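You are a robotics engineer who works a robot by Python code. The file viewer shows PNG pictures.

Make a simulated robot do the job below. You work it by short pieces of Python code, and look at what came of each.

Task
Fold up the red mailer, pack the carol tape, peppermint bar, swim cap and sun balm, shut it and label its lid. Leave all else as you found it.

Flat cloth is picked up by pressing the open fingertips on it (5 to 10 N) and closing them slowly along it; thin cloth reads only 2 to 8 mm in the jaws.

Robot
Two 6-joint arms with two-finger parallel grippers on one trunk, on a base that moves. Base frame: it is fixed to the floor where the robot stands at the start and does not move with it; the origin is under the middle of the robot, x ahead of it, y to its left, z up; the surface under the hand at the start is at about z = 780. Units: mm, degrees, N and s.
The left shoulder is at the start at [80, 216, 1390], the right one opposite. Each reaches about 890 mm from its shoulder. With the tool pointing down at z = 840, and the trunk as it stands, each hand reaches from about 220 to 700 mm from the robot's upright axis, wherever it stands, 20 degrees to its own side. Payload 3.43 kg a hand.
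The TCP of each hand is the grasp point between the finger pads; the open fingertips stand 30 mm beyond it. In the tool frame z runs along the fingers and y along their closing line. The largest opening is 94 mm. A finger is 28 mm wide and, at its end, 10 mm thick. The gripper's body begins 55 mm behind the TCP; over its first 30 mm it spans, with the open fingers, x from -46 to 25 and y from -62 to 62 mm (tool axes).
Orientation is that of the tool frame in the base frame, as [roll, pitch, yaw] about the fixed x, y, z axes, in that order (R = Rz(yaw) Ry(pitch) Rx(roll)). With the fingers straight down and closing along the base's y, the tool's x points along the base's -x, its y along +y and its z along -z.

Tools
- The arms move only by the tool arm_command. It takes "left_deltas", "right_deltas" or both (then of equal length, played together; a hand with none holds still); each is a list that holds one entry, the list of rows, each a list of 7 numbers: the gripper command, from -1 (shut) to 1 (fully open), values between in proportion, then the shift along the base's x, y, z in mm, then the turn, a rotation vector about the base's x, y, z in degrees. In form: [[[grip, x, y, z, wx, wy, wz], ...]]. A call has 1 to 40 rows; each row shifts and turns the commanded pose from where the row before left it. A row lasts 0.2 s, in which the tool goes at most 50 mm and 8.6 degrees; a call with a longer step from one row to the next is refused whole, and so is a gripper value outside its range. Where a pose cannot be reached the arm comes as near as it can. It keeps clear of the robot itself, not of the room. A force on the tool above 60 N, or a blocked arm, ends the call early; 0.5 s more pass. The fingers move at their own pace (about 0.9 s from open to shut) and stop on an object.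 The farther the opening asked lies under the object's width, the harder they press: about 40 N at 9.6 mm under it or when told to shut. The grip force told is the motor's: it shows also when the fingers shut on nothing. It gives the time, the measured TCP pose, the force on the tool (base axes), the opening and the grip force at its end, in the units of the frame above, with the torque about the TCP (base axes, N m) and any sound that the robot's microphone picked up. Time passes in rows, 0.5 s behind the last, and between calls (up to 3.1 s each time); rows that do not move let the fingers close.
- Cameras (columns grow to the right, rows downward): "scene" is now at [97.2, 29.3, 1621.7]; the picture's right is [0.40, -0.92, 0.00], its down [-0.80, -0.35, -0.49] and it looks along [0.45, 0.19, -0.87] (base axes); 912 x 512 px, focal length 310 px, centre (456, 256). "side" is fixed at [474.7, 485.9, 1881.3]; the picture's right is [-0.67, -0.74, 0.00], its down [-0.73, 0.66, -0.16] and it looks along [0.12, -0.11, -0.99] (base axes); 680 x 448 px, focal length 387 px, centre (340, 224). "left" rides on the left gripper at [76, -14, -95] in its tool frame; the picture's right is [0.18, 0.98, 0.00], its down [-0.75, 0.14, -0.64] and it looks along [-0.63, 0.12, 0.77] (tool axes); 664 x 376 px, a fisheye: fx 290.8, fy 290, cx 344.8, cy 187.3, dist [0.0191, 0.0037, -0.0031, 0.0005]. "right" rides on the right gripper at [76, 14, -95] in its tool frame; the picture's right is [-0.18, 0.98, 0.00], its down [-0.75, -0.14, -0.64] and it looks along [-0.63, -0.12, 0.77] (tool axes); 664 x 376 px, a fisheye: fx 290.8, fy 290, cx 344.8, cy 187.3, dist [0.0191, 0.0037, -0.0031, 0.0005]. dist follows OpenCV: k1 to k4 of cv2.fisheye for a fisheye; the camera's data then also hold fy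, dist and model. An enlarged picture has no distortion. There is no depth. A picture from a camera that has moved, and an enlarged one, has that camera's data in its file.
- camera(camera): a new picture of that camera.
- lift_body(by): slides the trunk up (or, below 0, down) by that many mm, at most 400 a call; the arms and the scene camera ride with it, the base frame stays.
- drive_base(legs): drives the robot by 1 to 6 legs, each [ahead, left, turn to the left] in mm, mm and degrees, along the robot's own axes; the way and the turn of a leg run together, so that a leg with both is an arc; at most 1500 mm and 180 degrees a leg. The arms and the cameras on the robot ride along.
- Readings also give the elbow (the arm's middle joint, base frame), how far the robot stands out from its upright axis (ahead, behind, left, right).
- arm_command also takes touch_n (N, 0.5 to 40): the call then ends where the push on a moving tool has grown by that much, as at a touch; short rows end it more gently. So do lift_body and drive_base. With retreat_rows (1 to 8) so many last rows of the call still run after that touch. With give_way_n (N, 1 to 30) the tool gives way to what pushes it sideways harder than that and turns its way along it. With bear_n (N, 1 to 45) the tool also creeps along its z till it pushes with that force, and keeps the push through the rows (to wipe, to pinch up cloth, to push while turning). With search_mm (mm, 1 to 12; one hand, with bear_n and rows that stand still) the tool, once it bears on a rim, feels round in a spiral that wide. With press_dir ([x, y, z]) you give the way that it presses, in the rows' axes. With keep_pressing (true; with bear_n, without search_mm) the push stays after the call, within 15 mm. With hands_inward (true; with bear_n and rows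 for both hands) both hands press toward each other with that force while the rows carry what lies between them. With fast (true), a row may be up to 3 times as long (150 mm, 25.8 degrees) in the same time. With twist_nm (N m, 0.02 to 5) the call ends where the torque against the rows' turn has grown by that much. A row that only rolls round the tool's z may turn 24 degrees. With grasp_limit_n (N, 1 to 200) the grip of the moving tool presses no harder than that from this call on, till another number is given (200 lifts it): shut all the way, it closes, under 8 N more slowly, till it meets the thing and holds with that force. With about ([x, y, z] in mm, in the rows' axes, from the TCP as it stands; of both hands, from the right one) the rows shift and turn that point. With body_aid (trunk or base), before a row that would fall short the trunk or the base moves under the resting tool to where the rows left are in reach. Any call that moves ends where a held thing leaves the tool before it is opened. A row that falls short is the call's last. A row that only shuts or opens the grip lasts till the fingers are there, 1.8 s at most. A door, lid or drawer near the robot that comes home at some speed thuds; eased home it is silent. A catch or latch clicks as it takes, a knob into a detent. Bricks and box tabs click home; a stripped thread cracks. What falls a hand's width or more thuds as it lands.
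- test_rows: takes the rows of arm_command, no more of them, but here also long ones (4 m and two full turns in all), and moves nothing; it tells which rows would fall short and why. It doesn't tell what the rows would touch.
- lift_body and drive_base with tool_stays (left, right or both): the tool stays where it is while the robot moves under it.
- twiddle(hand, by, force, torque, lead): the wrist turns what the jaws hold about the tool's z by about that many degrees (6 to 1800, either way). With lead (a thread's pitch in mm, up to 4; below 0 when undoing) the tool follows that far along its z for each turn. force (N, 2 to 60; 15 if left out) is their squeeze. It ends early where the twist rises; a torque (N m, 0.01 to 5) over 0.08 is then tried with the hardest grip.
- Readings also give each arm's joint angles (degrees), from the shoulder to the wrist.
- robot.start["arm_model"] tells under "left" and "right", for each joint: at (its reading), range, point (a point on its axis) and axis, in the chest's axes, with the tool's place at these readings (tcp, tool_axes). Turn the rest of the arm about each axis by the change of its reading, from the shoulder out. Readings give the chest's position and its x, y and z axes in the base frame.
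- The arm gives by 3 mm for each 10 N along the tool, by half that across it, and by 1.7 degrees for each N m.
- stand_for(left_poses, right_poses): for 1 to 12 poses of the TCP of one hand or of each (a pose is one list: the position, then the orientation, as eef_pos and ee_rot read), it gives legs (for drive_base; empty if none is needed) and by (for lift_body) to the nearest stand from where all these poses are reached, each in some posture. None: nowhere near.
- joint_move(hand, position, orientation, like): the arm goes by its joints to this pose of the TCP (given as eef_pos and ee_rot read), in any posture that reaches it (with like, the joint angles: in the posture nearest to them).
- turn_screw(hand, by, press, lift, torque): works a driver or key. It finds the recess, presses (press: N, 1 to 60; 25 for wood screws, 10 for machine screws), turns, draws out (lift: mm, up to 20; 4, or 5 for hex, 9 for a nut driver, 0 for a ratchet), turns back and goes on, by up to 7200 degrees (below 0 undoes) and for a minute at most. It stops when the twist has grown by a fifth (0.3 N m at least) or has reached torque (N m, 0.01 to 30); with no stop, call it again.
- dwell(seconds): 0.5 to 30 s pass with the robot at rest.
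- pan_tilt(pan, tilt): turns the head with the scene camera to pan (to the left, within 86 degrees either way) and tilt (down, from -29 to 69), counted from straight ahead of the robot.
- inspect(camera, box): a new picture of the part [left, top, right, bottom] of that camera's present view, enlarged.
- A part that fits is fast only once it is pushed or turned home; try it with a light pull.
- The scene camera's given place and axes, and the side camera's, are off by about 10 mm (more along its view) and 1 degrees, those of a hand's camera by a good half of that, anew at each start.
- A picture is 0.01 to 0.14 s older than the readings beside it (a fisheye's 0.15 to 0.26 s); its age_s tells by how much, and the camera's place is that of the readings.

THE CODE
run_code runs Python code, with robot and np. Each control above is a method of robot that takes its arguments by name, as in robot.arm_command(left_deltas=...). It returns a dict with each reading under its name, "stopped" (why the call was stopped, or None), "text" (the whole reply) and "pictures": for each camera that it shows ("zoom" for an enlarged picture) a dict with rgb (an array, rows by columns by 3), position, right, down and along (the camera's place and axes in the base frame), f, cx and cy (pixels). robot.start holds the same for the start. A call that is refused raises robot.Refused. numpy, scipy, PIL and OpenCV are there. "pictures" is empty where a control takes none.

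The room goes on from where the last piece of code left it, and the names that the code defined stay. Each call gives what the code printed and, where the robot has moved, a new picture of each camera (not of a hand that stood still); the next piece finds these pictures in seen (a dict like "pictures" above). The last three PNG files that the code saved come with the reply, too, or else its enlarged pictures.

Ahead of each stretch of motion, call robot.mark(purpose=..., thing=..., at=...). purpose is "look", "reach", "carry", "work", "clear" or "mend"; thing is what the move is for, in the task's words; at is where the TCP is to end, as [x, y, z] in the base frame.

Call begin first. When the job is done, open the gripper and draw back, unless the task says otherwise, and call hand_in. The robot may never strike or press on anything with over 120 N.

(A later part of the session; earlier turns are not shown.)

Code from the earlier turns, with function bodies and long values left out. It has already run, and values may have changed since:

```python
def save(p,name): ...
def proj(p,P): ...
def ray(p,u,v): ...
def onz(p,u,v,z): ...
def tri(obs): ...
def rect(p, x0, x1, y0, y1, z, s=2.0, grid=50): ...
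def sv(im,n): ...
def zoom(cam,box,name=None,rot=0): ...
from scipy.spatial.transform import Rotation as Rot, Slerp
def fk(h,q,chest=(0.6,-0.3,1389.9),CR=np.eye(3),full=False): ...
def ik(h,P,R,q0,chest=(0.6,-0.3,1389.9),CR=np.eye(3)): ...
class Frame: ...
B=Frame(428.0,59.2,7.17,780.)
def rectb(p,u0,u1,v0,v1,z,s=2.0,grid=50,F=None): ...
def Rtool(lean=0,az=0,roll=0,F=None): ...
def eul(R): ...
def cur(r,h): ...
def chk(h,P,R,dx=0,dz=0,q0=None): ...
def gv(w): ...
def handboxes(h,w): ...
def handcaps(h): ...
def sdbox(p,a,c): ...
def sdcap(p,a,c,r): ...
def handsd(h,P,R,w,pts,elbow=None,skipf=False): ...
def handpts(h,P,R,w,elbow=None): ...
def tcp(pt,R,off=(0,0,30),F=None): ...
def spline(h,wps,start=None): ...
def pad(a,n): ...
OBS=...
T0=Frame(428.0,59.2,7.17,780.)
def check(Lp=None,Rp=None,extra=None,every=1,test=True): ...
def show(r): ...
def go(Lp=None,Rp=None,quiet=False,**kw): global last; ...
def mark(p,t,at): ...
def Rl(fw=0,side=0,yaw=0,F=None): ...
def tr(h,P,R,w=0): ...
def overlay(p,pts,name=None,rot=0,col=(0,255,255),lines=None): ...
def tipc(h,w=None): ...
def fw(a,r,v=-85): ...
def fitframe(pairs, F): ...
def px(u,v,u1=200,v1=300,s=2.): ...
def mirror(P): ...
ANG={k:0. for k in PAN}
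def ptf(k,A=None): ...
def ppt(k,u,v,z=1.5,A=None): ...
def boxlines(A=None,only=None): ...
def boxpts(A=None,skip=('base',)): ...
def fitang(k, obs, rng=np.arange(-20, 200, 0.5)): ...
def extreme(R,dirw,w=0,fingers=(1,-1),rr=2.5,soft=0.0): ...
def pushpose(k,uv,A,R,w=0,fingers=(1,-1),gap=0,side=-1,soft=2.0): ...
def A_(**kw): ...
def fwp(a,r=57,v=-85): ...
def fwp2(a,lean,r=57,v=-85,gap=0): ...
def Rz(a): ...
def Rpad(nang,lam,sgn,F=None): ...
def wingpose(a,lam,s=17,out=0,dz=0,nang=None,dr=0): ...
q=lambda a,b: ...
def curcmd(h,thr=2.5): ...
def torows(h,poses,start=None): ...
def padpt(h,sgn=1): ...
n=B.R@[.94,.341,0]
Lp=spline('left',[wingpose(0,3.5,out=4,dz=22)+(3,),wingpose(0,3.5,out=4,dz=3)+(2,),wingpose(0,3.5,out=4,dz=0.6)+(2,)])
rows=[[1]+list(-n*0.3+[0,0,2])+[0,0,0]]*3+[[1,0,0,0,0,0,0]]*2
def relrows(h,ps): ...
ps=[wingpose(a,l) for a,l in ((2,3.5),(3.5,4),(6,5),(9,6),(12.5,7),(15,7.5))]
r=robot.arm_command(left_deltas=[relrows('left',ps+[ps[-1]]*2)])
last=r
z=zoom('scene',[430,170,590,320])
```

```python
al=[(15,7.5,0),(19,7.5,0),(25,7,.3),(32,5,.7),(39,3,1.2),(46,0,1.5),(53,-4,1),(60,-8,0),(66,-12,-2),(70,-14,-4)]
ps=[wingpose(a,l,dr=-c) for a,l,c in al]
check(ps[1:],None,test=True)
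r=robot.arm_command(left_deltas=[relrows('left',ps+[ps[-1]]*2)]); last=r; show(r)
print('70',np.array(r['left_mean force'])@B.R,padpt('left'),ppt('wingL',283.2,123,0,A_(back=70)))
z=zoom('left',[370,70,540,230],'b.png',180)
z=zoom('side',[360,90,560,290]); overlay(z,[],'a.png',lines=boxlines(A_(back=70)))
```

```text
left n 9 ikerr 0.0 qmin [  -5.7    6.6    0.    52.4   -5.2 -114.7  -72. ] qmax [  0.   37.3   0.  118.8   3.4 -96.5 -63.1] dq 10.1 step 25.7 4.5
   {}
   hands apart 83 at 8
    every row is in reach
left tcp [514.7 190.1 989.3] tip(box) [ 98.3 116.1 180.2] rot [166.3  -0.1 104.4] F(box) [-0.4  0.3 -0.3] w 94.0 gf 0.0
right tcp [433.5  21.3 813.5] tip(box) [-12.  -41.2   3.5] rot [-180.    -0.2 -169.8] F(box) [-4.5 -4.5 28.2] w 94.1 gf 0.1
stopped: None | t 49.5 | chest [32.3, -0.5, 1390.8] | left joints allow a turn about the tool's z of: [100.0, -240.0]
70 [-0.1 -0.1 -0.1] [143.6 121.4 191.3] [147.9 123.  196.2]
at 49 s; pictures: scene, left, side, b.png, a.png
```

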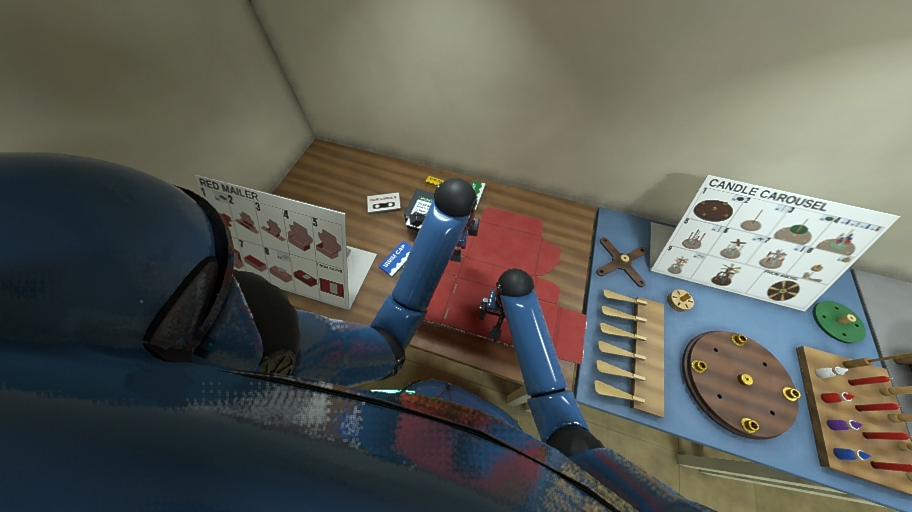

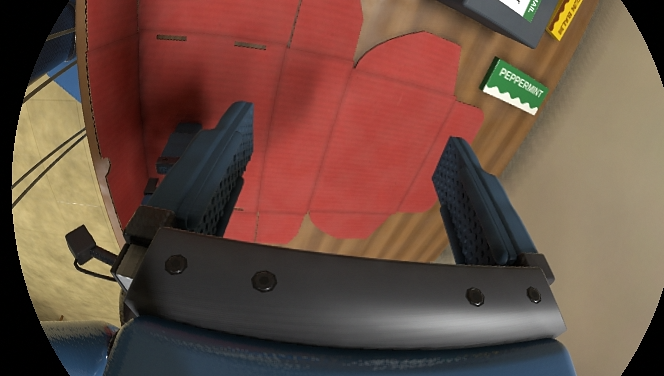

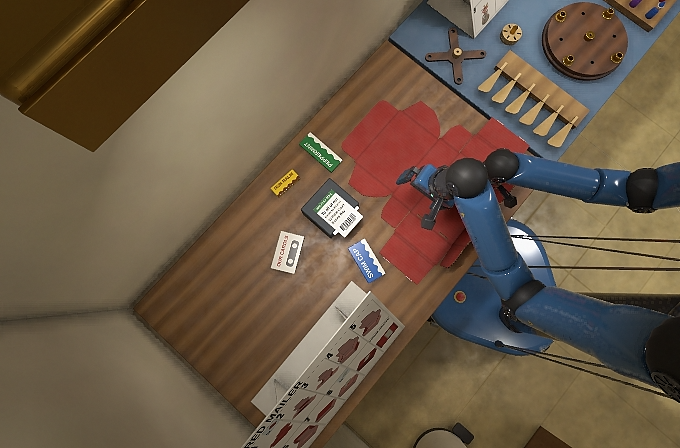

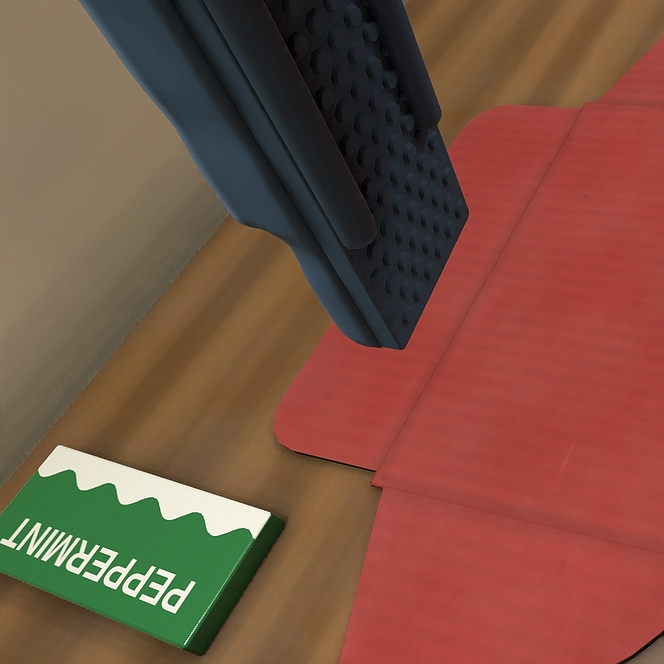

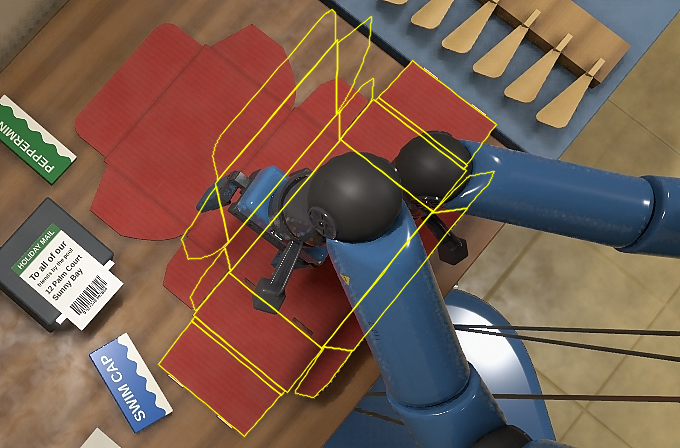

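```python
def rv(ax,a): return Rot.from_rotvec(np.array(ax)/np.linalg.norm(ax)*np.radians(a)).as_matrix()
def edgepose(k,uv0,e0,n0,A,lam,rho,dl,c,s,out=0,dz=0,sx=1,dr=0):
    """pad (tool +y finger if sx=1) on the lower edge of panel k. e0: edge direction (flat) = tool x*sx ; n0 outward normal (flat); c: contact point on pad (x,depth from tip)"""
    Rk,t=ptf(k,A); e=Rk@np.array([e0[0],e0[1],0.]); e/=np.linalg.norm(e)
    X=Rk@np.array([uv0[0]+s*e0[0]-dr*n0[0],uv0[1]+s*e0[1]-dr*n0[1],0.])+t
    y=np.cross(e,[0,0,1.]); y/=np.linalg.norm(y)
    if y@np.array([n0[0],n0[1],0])<0: y=-y
    z=np.cross(e,y); z=z if z[2]<0 else -z
    l=np.radians(lam); y,z=y*np.cos(l)+z*np.sin(l),z*np.cos(l)-y*np.sin(l)
    r_=np.radians(rho); x,z2=e*np.cos(r_)+z*np.sin(r_),z*np.cos(r_)-e*np.sin(r_)   # +rho: the +e end goes down
    ax=np.cross(y,e)                                                               # +dl: the +e end goes in
    Q=rv(ax,dl); x,y2,z2=Q@x,Q@y,Q@z2
    x_=x*sx; yt=np.cross(z2,x_); R=np.stack([x_,yt,z2],1)
    cw=x*c[0]+y2*47+z2*(30-c[1])
    return (B.w(X+y*out+[0,0,dz]-cw),B.R@R,94)
def wp(a,lam,rho,dl,c,s,**kw): return edgepose('wingL',(289,107),(-.341,.940),(.940,.341),A_(back=a),lam,rho,dl,c,s,**kw)
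CI=(-14,0)
def ptool(h,c):
    P,R=cur(last,h); return B.b(P+R@np.array(c,float))
P,R,_=wp(0,3,-3,-4,CI,4)
print('axes',(B.R.T@R).round(2).T,[B.b(P+R@[x,y,30]) for x in (-14,14) for y in (47,-47)])
P,R,_=wp(9,6,20,-4,CI,4)
print([B.b(P+R@[x,y,30]) for x in (-14,14) for y in (47,-47)],ppt('wingL',289-.341*33,107+.94*33,0,A_(back=9)))
Lp=spline('left',[wp(0,0,-3,-4,CI,4,out=-25,dz=75)+(5,),wp(0,3,-3,-4,CI,4,out=5,dz=14)+(3,),wp(0,3,-3,-4,CI,4,out=5,dz=2.5)+(2,)])
check(Lp,None,extra=boxpts())
# reach along the lift
CO=(14,10)
ps=[wp(a,l,r_,d,c,s) for a,l,r_,d,c,s in ((4,4,0,-4,CI,4),(9,6,20,-4,CI,4),(9,6,20,4,CO,33.8),(15,12,17,4,CO,33.8),(25,14,14,4,CO,33.8),(35,10,11,4,CO,33.8),(45,4,8,4,CO,33.8),(58,-6,5,4,CO,33.8),(70,-14,3,4,CO,33.8))]
q=last['left_joint angles']
for P,R,w in ps:
    q,e,el,wr=chk('left',P,R,0,0,q); X=T0.b(handpts('left',P,R,94,el)); print(q,e,'disp',sdbox(X,*map(np.array,OBS['disp'])).min().round())
```

```text
axes [[-0.3  1.   0.1]
 [ 1.   0.3 -0.1]
 [-0.1  0.  -1. ]] [array([287.6, 110.8,   0. ]), array([197.4,  85. ,   4.9]), array([280. , 137.7,   1.4]), array([189.8, 111.9,   6.3])]
[array([285.3, 110.8,  33.2]), array([195.1,  86. ,  42.6]), array([277.4, 135.2,  22.1]), array([187.2, 110.4,  31.5])] [275.5 138.   31.7]
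left n 10 ikerr 0.0 qmin [  -5.6    8.8    0.    24.9   -4.9 -113.4  -70.4] qmax [ -1.2  45.1   0.  114.5  -1.3 -74.1 -63.2] dq 14.0 step 42.6 3.4
   {'table': (2, 9), 'back': (37, 9), 'lid': (6, 9), 'flap': (10, 9), 'wingL': (5, 9)}
   hands apart 83 at 0
    every row is in reach
[  0.4  39.    0.   38.9   3.1 -81.  -67.4] 0.0 disp 44.0
[  9.1  32.6   0.   49.5  24.4 -82.5 -78.1] 0.0 disp 24.0
[  8.1  30.5   0.   53.4  23.5 -81.1 -68.8] 0.0 disp 23.0
[  8.7  34.2   0.   51.3  24.3 -89.  -67.4] 0.0 disp 35.0
[  9.1  32.7   0.   59.7  25.3 -98.1 -66. ] 0.0 disp 49.0
[   8.8   27.1    0.    74.6   24.6 -103.8  -64.9] 0.0 disp 65.0
[   8.2   20.8    0.    89.1   23.2 -106.7  -64.7] 0.0 disp 84.0
[   7.2   11.4    0.   106.6   20.8 -106.   -65.9] 0.0 disp 109.0
[   6.7    2.7    0.   119.3   19.3 -103.3  -68.2] 0.0 disp 127.0
at 49 s; pictures: scene, side
```

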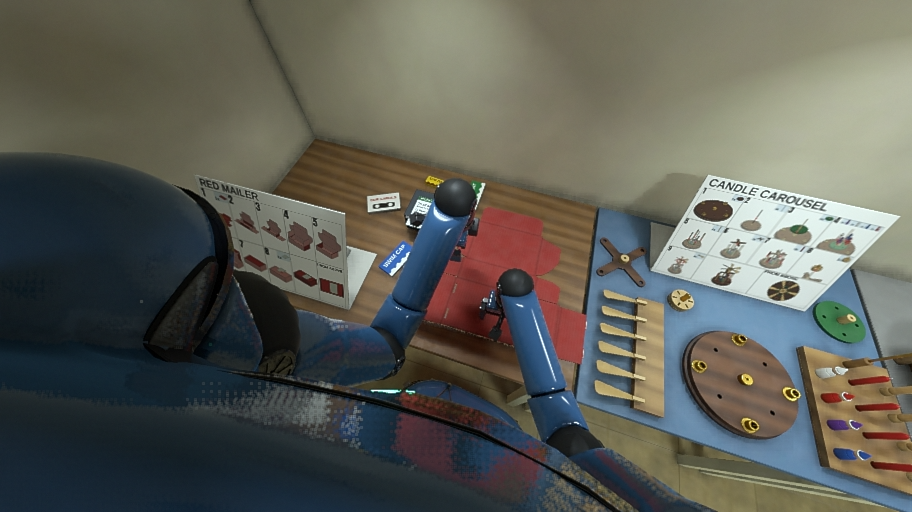

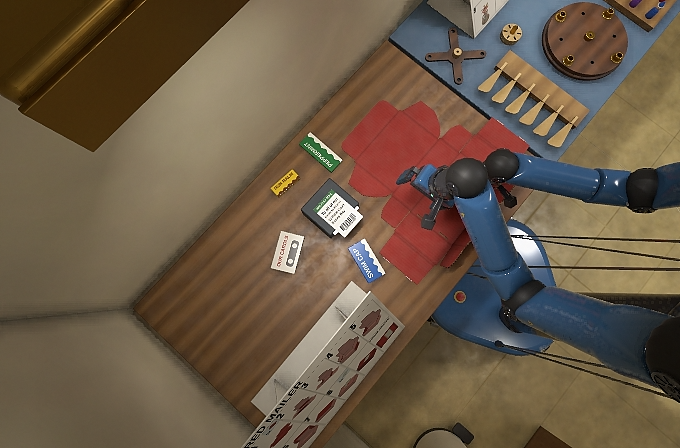

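```python
S1=6; S2=S1+29.8
mark('mend','red mailer',wp(0,3,-3,-4,CI,S1)[0])
Lp=spline('left',[wp(0,0,-3,-4,CI,S1,out=-25,dz=75)+(5,),wp(0,3,-3,-4,CI,S1,out=4,dz=14)+(3,),wp(0,3,-3,-4,CI,S1,out=4,dz=2)+(2,),wp(0,3,-3,-4,CI,S1,out=4,dz=0)+(1,)])
r=go(Lp+[Lp[-1]]*2,None,quiet=True); print('corner',ptool('left',(-14,47,30)),np.array(r['left_mean force'])@B.R)
z=zoom('left',[400,100,500,200],'a.png',180)
```

```text
corner [291.7 115.    0.1] [-3.9  0.1  3.7]
at 52 s; pictures: scene, left, side, a.png
```

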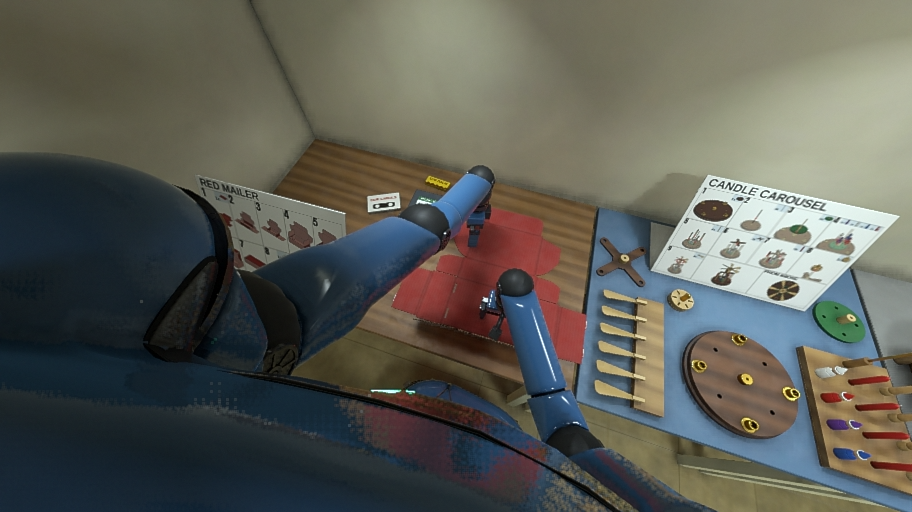

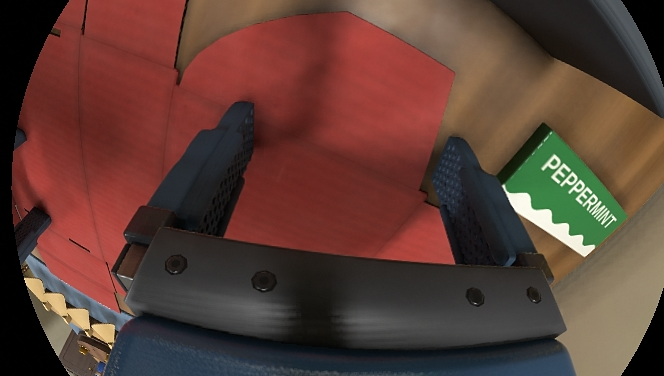

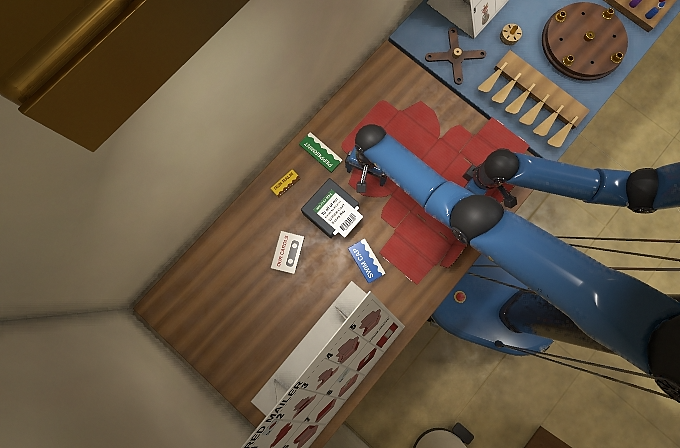

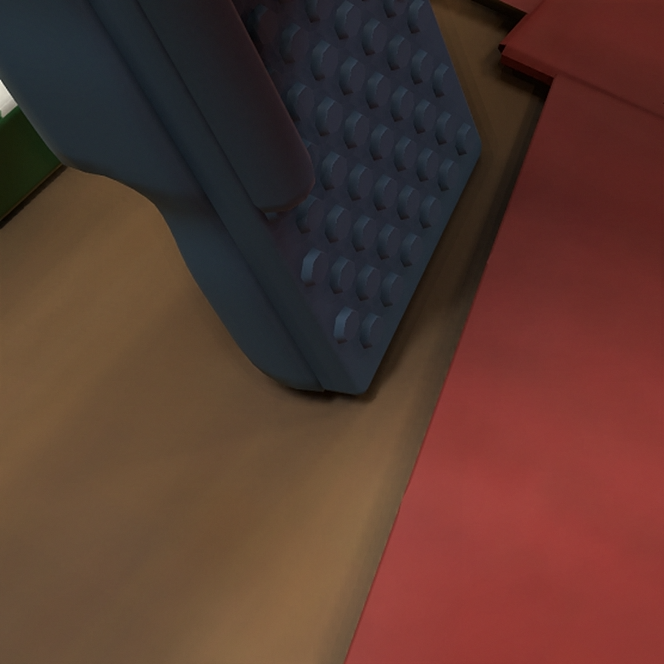

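```python
mark('work','red mailer',wp(9,6,20,4,(14,10),S2)[0])
rows=[[1]+list(-n*3.6+[0,0,.3])+[0,0,0]]*3+[[1,0,0,0,0,0,0]]*3
r=robot.arm_command(left_deltas=[rows]); last=r; F=np.array(r['left_mean force'])@B.R; print('pressed',F,ptool('left',(-14,47,30)),ppt('wingL',289-.341*S1,107+.94*S1,0))
z=zoom('left',[400,100,500,200],'a.png',180)
if 5<F[:2]@[.94,.341]<11:
    ps=[wp(a,l,r_,-4,CI,S1) for a,l,r_ in ((0,3,-3),(.6,3,-3),(1.8,3,-3),(3.5,3.5,-1),(5.5,4.5,3),(7.5,5.5,9),(8.7,6,15),(9,6,20))]
    r=robot.arm_command(left_deltas=[relrows('left',ps+[ps[-1]]*2)]); last=r
    print('9',np.array(r['left_mean force'])@B.R,ptool('left',(-14,47,30)),ppt('wingL',289-.341*S1,107+.94*S1,0,A_(back=9)))
    z=zoom('left',[400,100,500,200],'b.png',180)
```

```text
pressed [ 9.5  3.6 -0.2] [287.3 114.    1.3] [287.  112.6   0. ]
9 [8.9 3.  0.1] [284.3 112.1  34.8] [284.6 112.6  33.1]
at 55 s; pictures: scene, left, side, a.png, b.png
```

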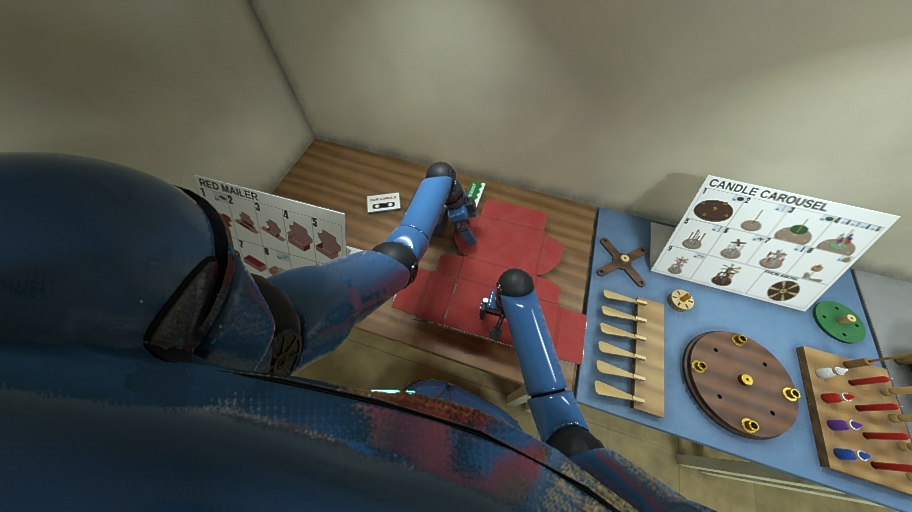

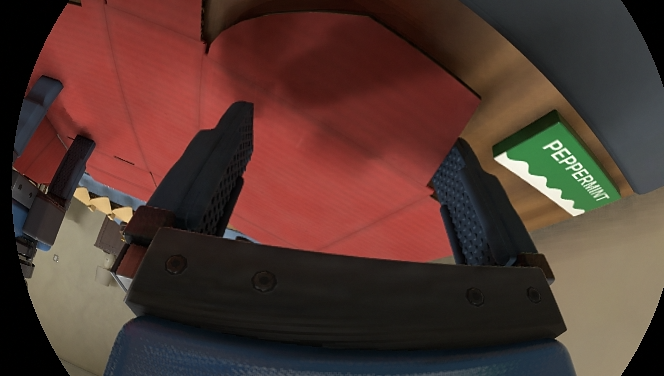

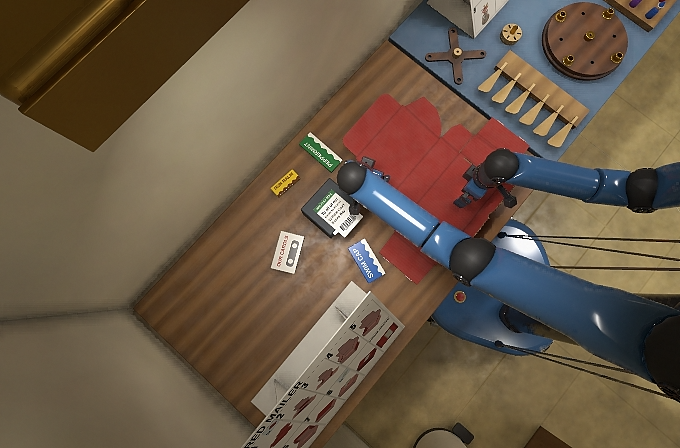

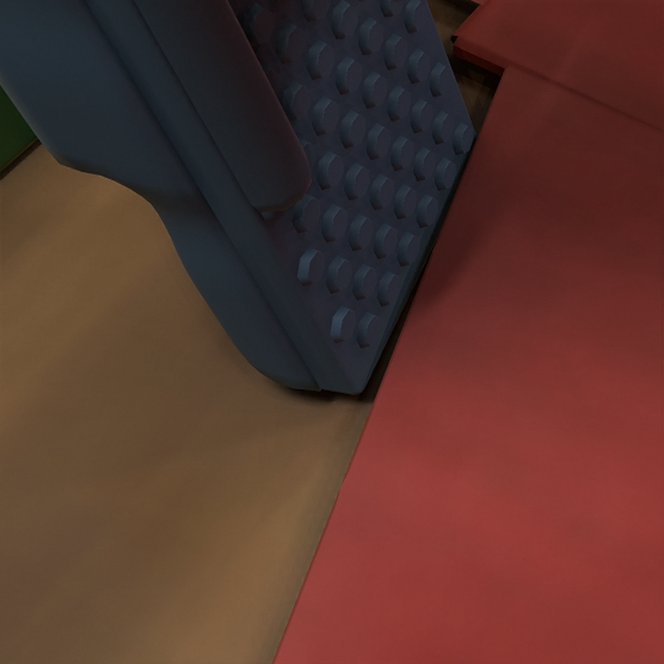

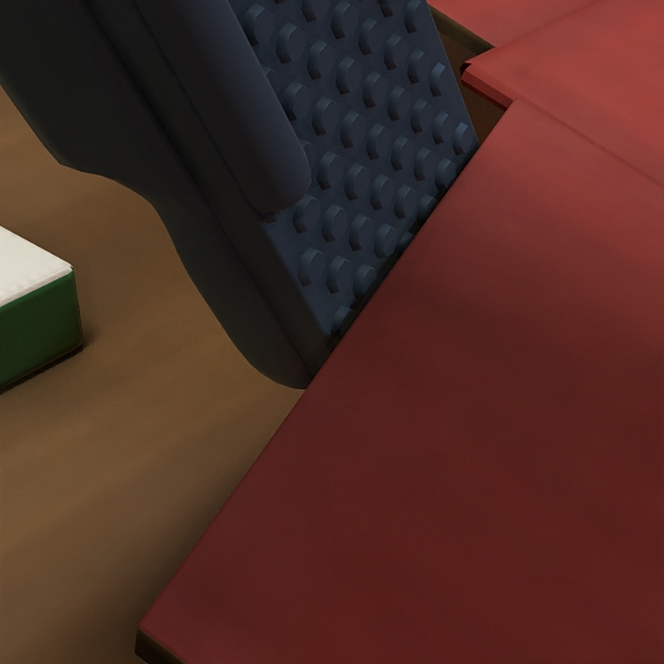

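```python
CO=(14,10.2)
print(wp(9,6,20,0,CI,S1)[0]-wp(9,6,20,0,CO,S2)[0])
ps=[wp(9,6,20,-4,CI,S1),wp(9,6,20,0,CI,S1,out=.5),wp(9,7,20,3,CO,S2,out=1.2),wp(10.5,9,19.5,4,CO,S2,out=2),wp(14,11,18,4,CO,S2,out=2.5),wp(19,13,16,4,CO,S2,out=3),wp(25,14,14,4,CO,S2,out=3.3),wp(30,12,12.5,4,CO,S2,out=3.5)]
mark('work','red mailer',wp(70,-12,3,4,CO,S2)[0])
r=robot.arm_command(left_deltas=[relrows('left',ps+[ps[-1]]*2)]); last=r
print('30',np.array(r['left_mean force'])@B.R,ptool('left',(14,47,19.8)),ppt('wingL',289-.341*S2,107+.94*S2,0,A_(back=30)))
z=zoom('left',[400,100,500,200],'b.png',180)
z=zoom('side',[340,80,560,290]); overlay(z,[],'a.png',lines=boxlines(A_(back=30)))
```

```text
[-0.  0.  0.]
30 [3.8 3.2 0.7] [249.5 141.4 100.8] [250.6 140.7 100.8]
at 57 s; pictures: scene, left, side, b.png, a.png
```

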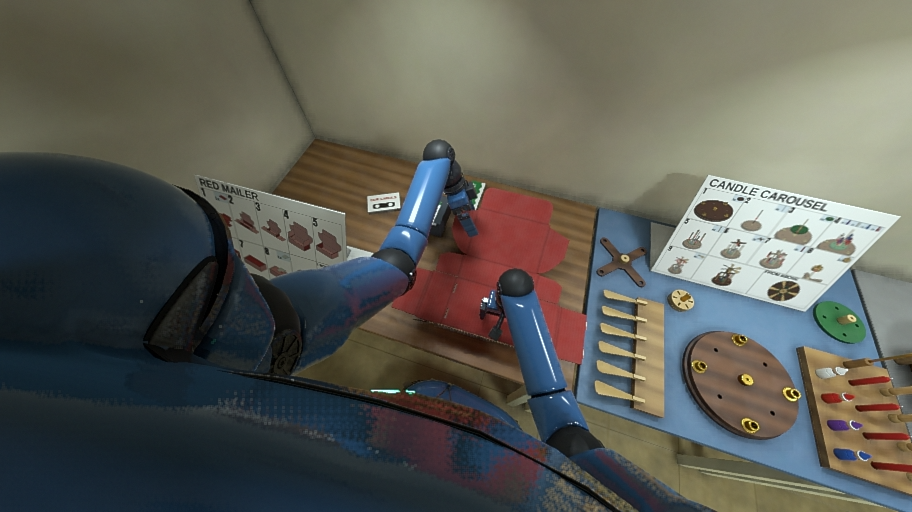

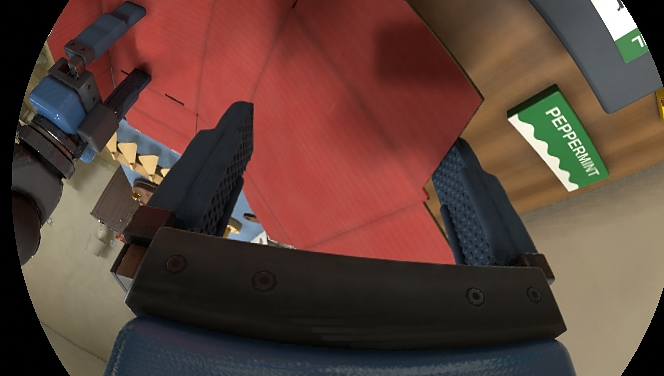

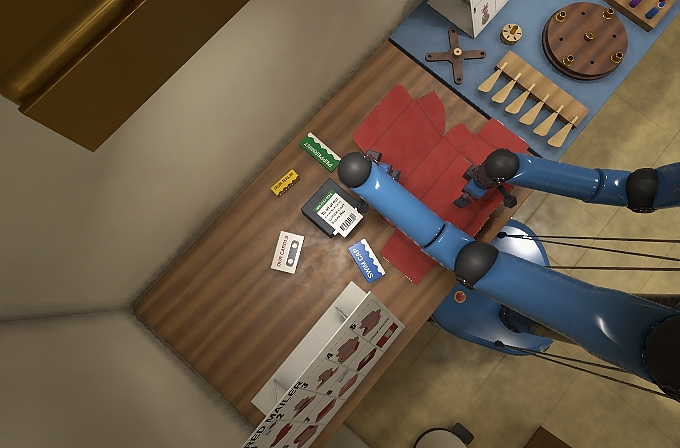

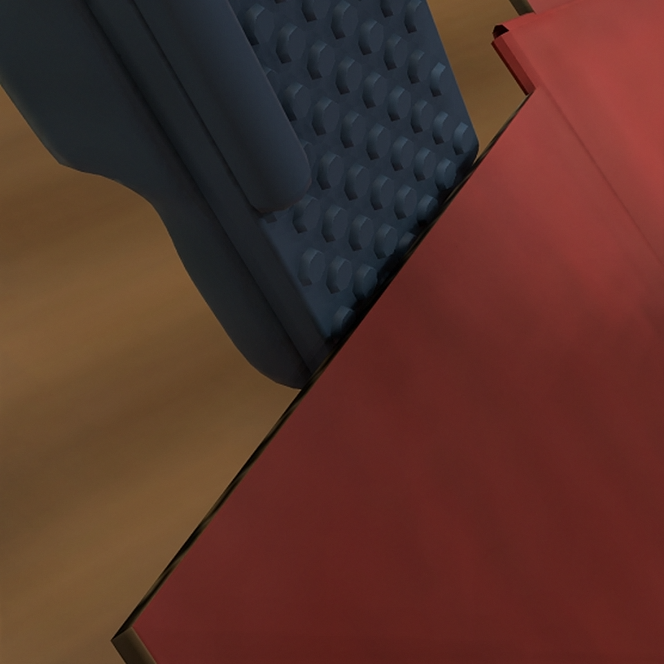

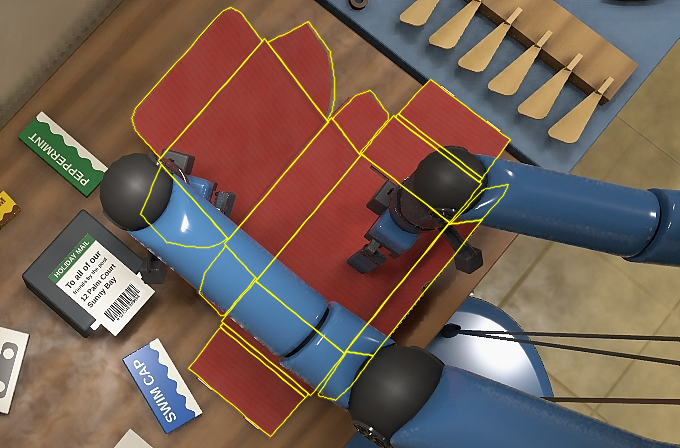

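```python
def wq(a,lam,out=0,dr=0,side=22): return wp(a,lam,side-np.degrees(np.arcsin(.341*np.sin(np.radians(a)))),4,CO,S2,out=out,dr=dr)
ps=[wp(30,12,12.5,4,CO,S2,out=3.5)]+[wq(a,l,o,d) for a,l,o,d in ((34,11,3.7,0),(40,9,4,0),(47,6,4.3,0),(54,3,4.5,0),(61,0,4.8,0),(68,-2,5,0),(75,-4,5,1),(81,-6,5,3),(85,-7,5,5))]
check(ps[1:],None)
r=robot.arm_command(left_deltas=[relrows('left',ps+[ps[-1]]*3)]); last=r
print('85',np.array(r['left_mean force'])@B.R,ptool('left',(14,47,19.8)),ppt('wingL',289-.341*S2,107+.94*S2,0,A_(back=85)),r['stopped'])
z=zoom('left',[370,70,540,230],'b.png',180)
z=zoom('side',[370,80,570,290]); overlay(z,[],'a.png',lines=boxlines(A_(back=85)))
```

```text
left n 9 ikerr 3.6 qmin [   8.6    1.4    0.    71.3   23.6 -115.   -71.9] qmax [   9.2   28.8    0.   124.    24.6 -103.3  -65.1] dq 8.9 step 25.3 3.1
   {}
   hands apart 85 at 7
    left hand would fall short: row 7 (row 7: joint 5 at its end (1 is at the shoulder); short by 10.0 mm and 1.0 degrees; the last pose is in reach with the trunk moved by 50.0 mm; with body_aid the robot looks for a place from which the rows are in reach)
85 [0.8 0.2 0.8] [ 93.4 137.5 196.1] [ 94.5 140.7 201.9] None
at 60 s; pictures: scene, left, side, b.png, a.png
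```

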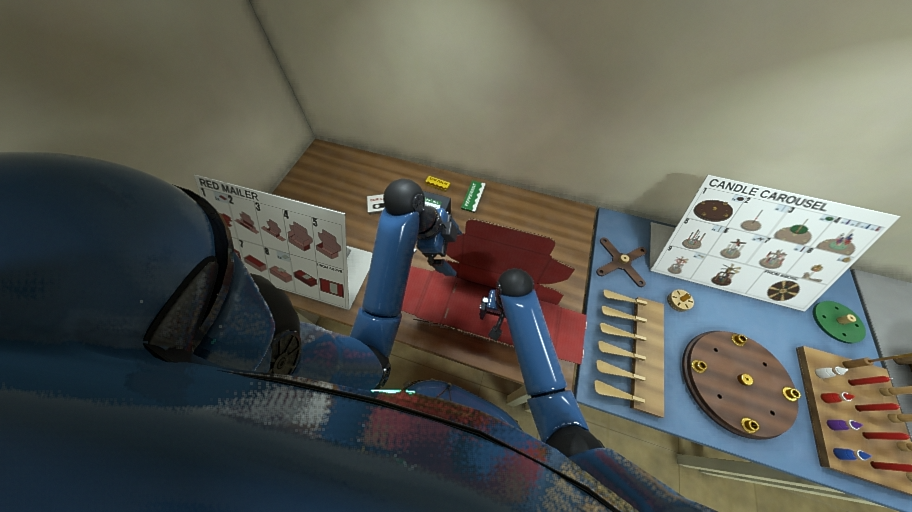

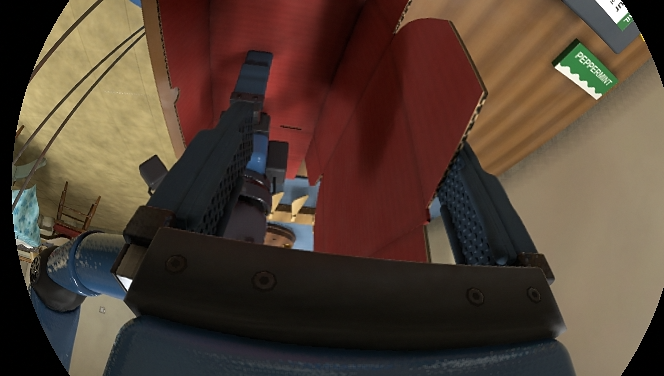

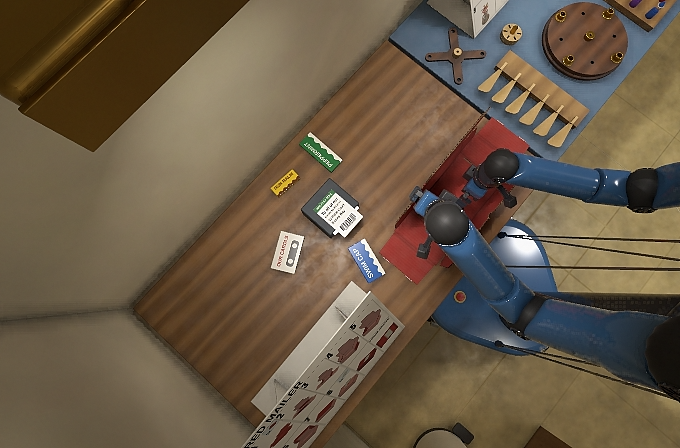

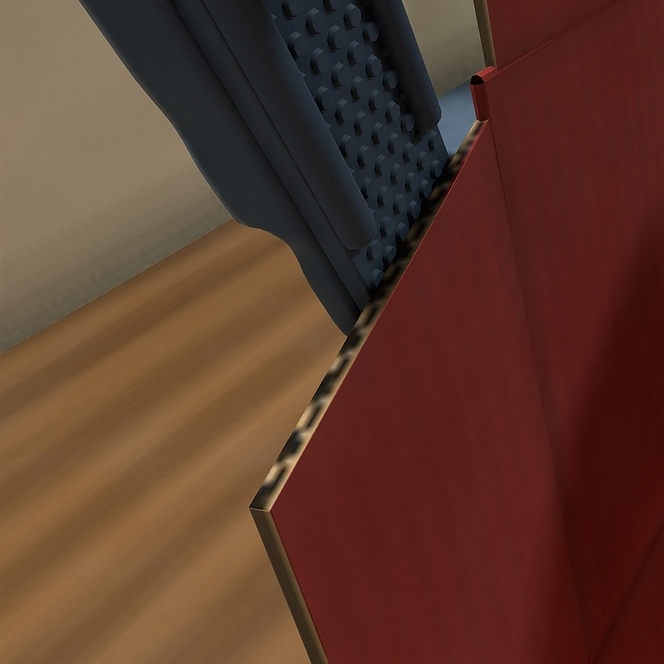

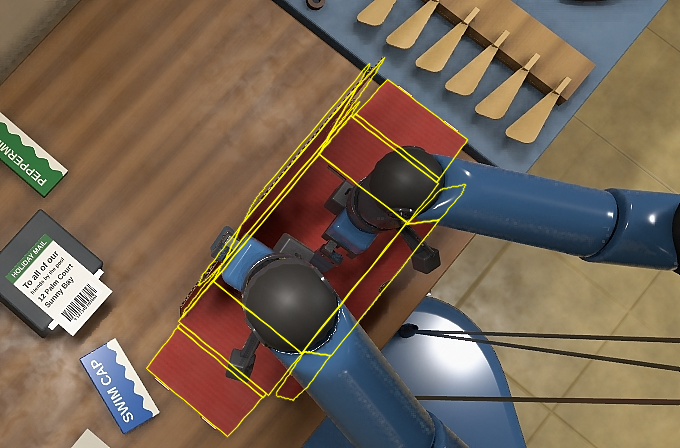

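```python
ps=[wq(a,l,0,d) for a,l,d in ((80,-8,6),(72,-6,7),(62,-2,8),(52,2,9),(43,4,10),(37,5,11))]
check(ps,None)
mark('clear','red mailer',ps[-1][0])
r=go(ps+[ps[-1]]*2,None,quiet=True); print(np.array(r['left_mean force'])@B.R)
Za=zoom('side',[340,70,560,290]); overlay(Za,[],'a.png',lines=boxlines(A_(back=40)))
z=zoom('left',[370,70,540,230],'b.png',180)
```

```text
left n 6 ikerr 0.0 qmin [   7.8    2.2    0.    82.5   22.8 -112.9  -70.5] qmax [   8.5   21.9    0.   122.2   23.3 -101.5  -64.6] dq 10.2 step 34.6 4.2
   {}
   hands apart 79 at 1
    every row is in reach
[1.7 0.9 0.6]
at 62 s; pictures: scene, left, side, a.png, b.png
```

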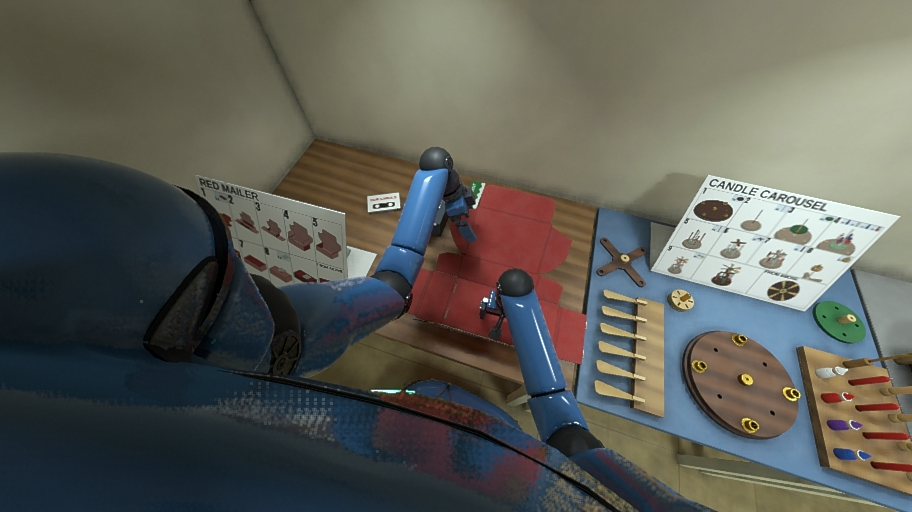

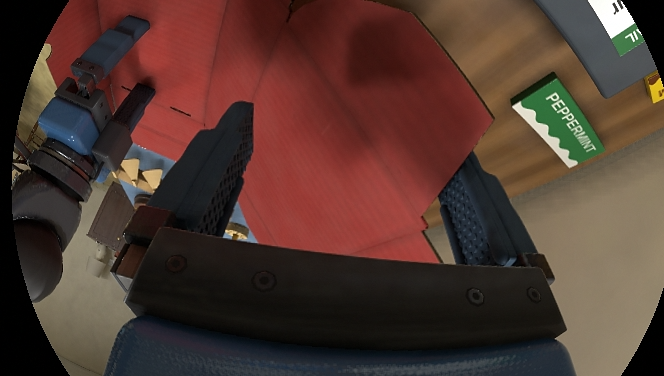

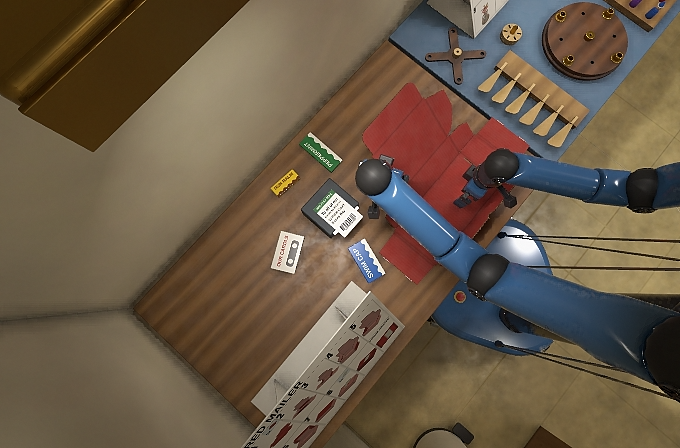

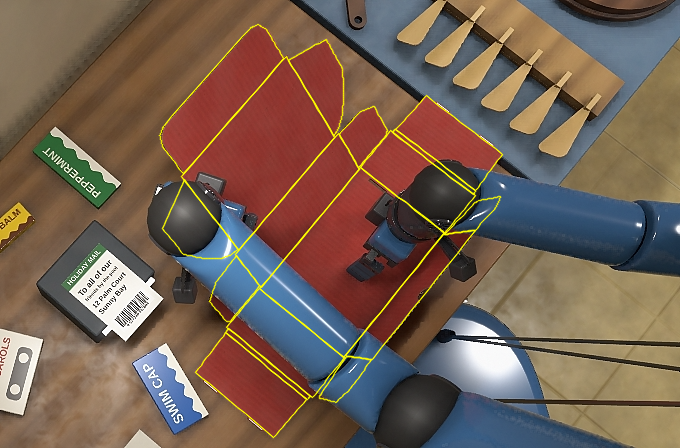

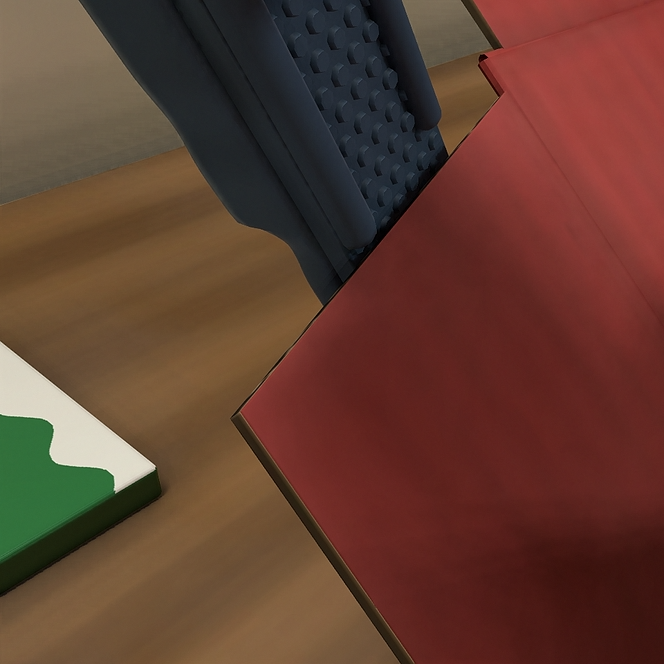

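```python
ANG['back']=40
RH90=Rtool(0,0,90); P0,R0=cur(last,'right')
Ra=Rtool(0,0,14); 
Rp=spline('right',[(tcp([-10,-55,22],Ra),Ra,94,2),(tcp([0,-238,12],RH90),RH90,94,10)])
check(None,Rp,extra=boxpts(skip=('base','outR','inR','stripR')))
mark('reach','red mailer',Rp[-1][0])
r=go(None,Rp)
zz=B.b(cur(last,'right')[0])[2]-30
mark('work','red mailer',tcp([0,-238,3],RH90))
last=robot.arm_command(right_deltas=[[[1,0,0,-(zz-5),0,0,0]]+[[1,0,0,0,0,0,0]]*4],bear_n=25,keep_pressing=True); show(last)
Za=zoom('side',[340,70,560,290]); overlay(Za,[],'a.png',lines=boxlines(A_(back=40)))
z=zoom('left',[370,70,540,230],'b.png',180)
```

```text
right n 12 ikerr 0.0 qmin [-35.8   0.8   0.   88.6  -0.  -97.3 -90.9] qmax [ -6.9   6.6   0.   95.7   0.1 -95.3  19.8] dq 11.5 step 25.4 7.6
   {'table': (12, 10), 'front': (25, 5), 'feR': (24, 6), 'beR': (31, 6)}
   hands apart 143 at 0
    every row is in reach
left tcp [613.1 207.1 925.3] tip(box) [191.7 107.2 117.6] rot [-173.1   21.8  119.2] F(box) [-0.3 -0.6 -0.1] w 94.0 gf 0.0
right tcp [ 470.6 -173.2  820.6] tip(box) [  -1.4 -239.    10.6] rot [179.8  -0.2 -82.4] F(box) [ 0.4  1.3 -0.4] w 94.2 gf 0.1
stopped: None | t 64.9 | chest [36.5, -1.2, 1389.7] | right joints allow a turn about the tool's z of: [260.0, -80.0]
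left tcp [611.2 207.9 924. ] tip(box) [190.  108.3 116.3] rot [-173.4   21.8  119.1] F(box) [ 1.2 -0.6  0.5] w 94.0 gf 0.1
right tcp [ 470.2 -174.3  812.6] tip(box) [  -1.8 -240.1    2.6] rot [-180.    -0.3  -82.3] F(box) [-2.5 -1.4 25.8] w 93.5 gf 0.0
stopped: None | t 66.0 | chest [32.2, 0.2, 1391.5] | right joints allow a turn about the tool's z of: [260.0, -80.0]
at 66 s; pictures: scene, right, side, a.png, b.png
```

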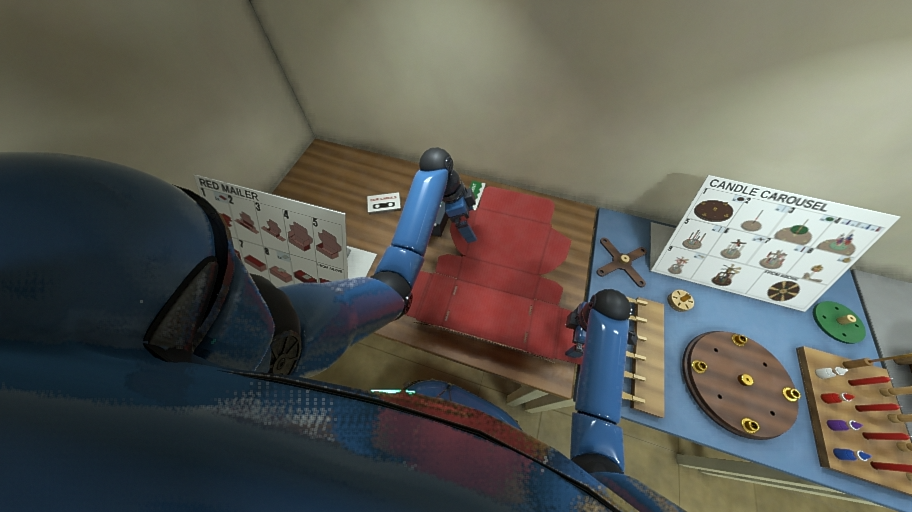

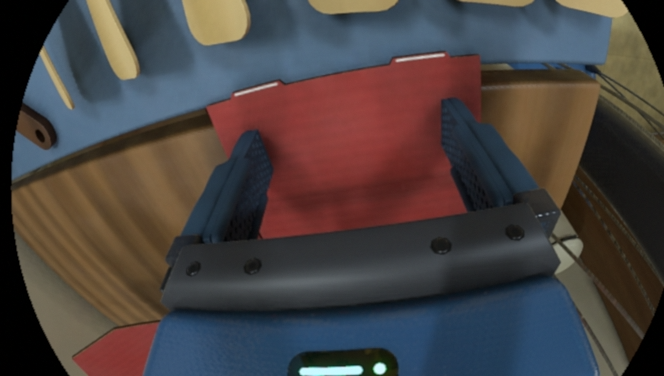

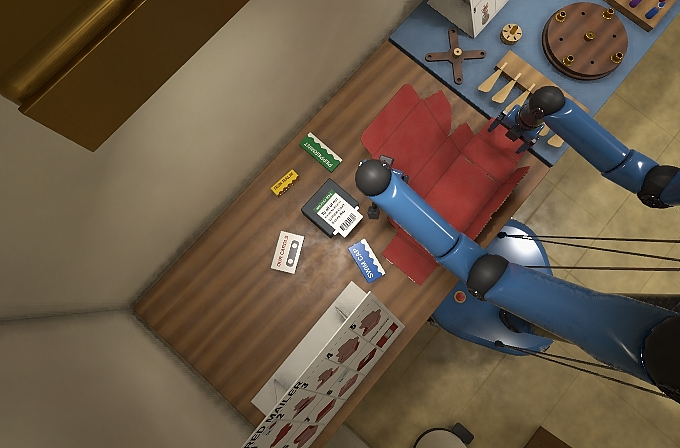

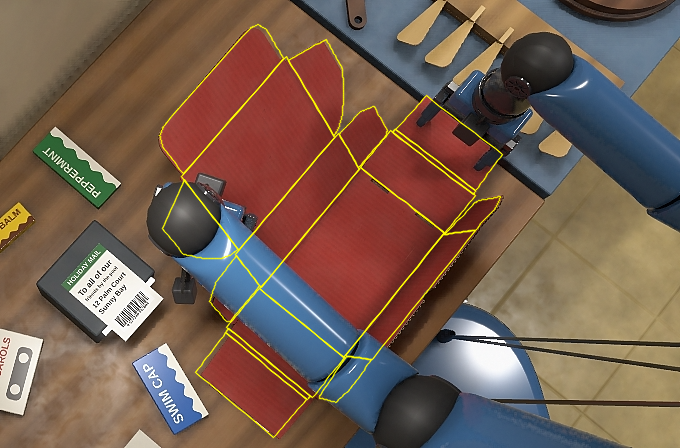

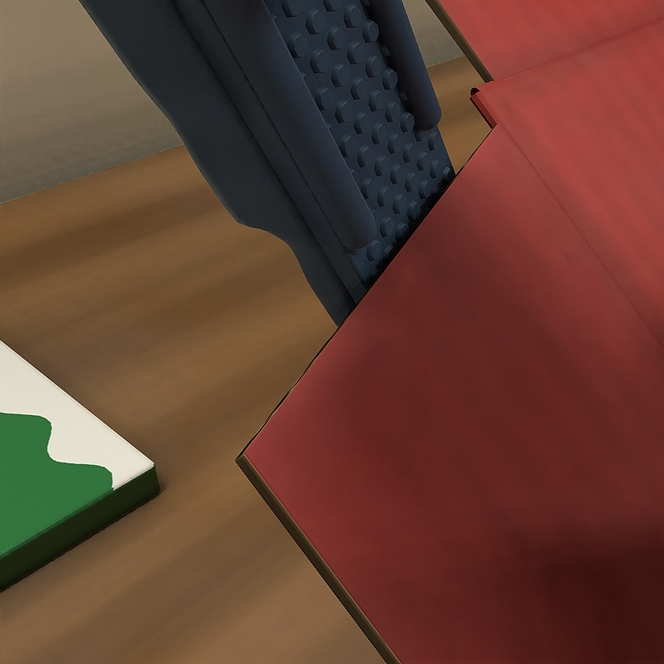

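```python
P85,R85,_=wq(84,-13,0,11)
Rk,t=ptf('wingL',A_(back=84)); nn=B.R@Rk@[0,0,1.]
X=B.b(P85+R85@extreme(R85,nn,94,(1,),soft=.5)); fl=Rk.T@(X-t); print('flat contact',fl)
def wb(a,R=R85,gap=0,uv=None): return (pushpose('wingL',fl[:2] if uv is None else uv,A_(back=a),R,94,(1,),gap=gap,soft=.5),R,94)
up=[wq(a,l,0,d) for a,l,d in ((41,3,10),(48,0,10),(57,-4,10),(66,-7,10),(75,-10,10.5),(84,-13,11))]+[wb(a) for a in (94,104,114,124,134,143,150,153)]
angs=[43,50,59,68,76,84,94,104,114,124,134,143,150,153]
check(up,None,extra=lambda i:{k:v for k,v in boxpts(A_(back=angs[i])).items() if k!='wingL'})
PR,RR=cur(last,'right')
print('R to panels',min(handsd('right',PR,RR,94,np.vstack([boxpts(A_(back=a))[k] for k in ('wingR','beR','lid','flap')]),np.array(last['right_elbow'])).min() for a in angs))
```

```text
flat contact [262.2 130.6  -2.6]
left n 14 ikerr 0.0 qmin [   7.3  -40.5    0.    87.5   20.9 -108.   -83. ] qmax [  8.1  19.8   0.  140.1  22.3 -79.4 -64.8] dq 9.4 step 35.1 3.9
   {'front': (21, 13), 'lid': (4, 6), 'flap': (13, 6), 'feL': (19, 13)}
   hands apart 277 at 3
    every row is in reach
R to panels 20.794389912528047
at 66 s; pictures: scene, side
```

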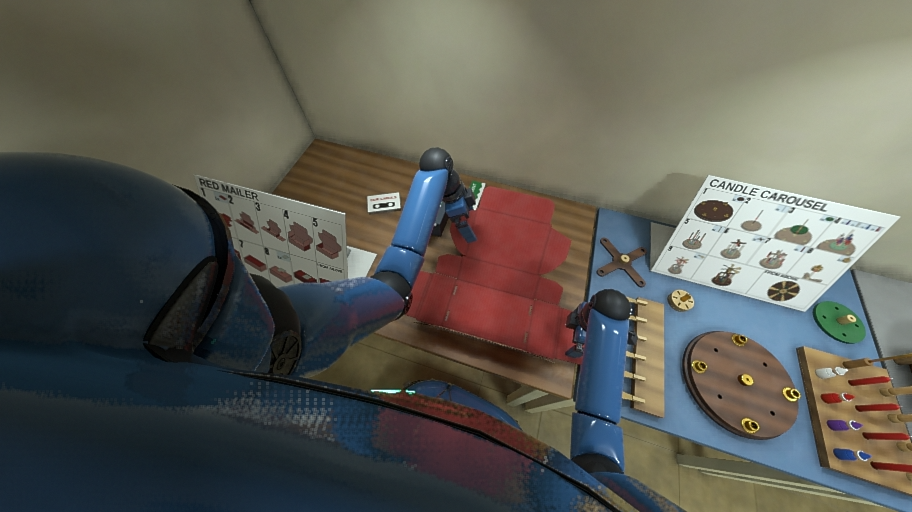

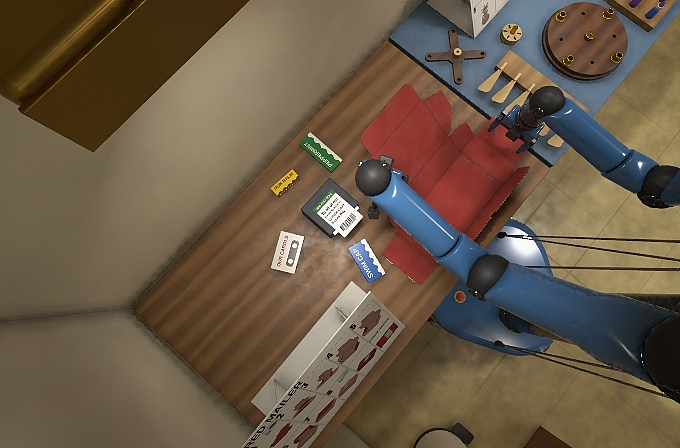

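```python
mark('work','red mailer',up[-1][0])
r=go(up+[up[-1]]*8,None); print(np.array(r['left_mean force'])@B.R)
Za=zoom('side',[400,110,600,310]); overlay(Za,[],'a.png',lines=boxlines(A_(back=153)))
z=zoom('left',[100,0,560,260],'b.png',180)
```

```text
left tcp [280.9 165.2 889.6] tip(box) [-136.4  111.3   82.5] rot [167.8  22.7 103.5] F(box) [-0.  -0.1  0.5] w 94.0 gf 0.0
right tcp [ 470.3 -174.3  812.6] tip(box) [  -1.7 -240.1    2.6] rot [-180.    -0.3  -82.2] F(box) [-2.6 -0.6 22.9] w 93.5 gf 0.1
stopped: None | t 70.5 | chest [32.0, 0.1, 1391.4] | left joints allow a turn about the tool's z of: [90.0, -250.0]
[ 0.5 -0.3  1.7]
at 71 s; pictures: scene, left, side, a.png, b.png
```

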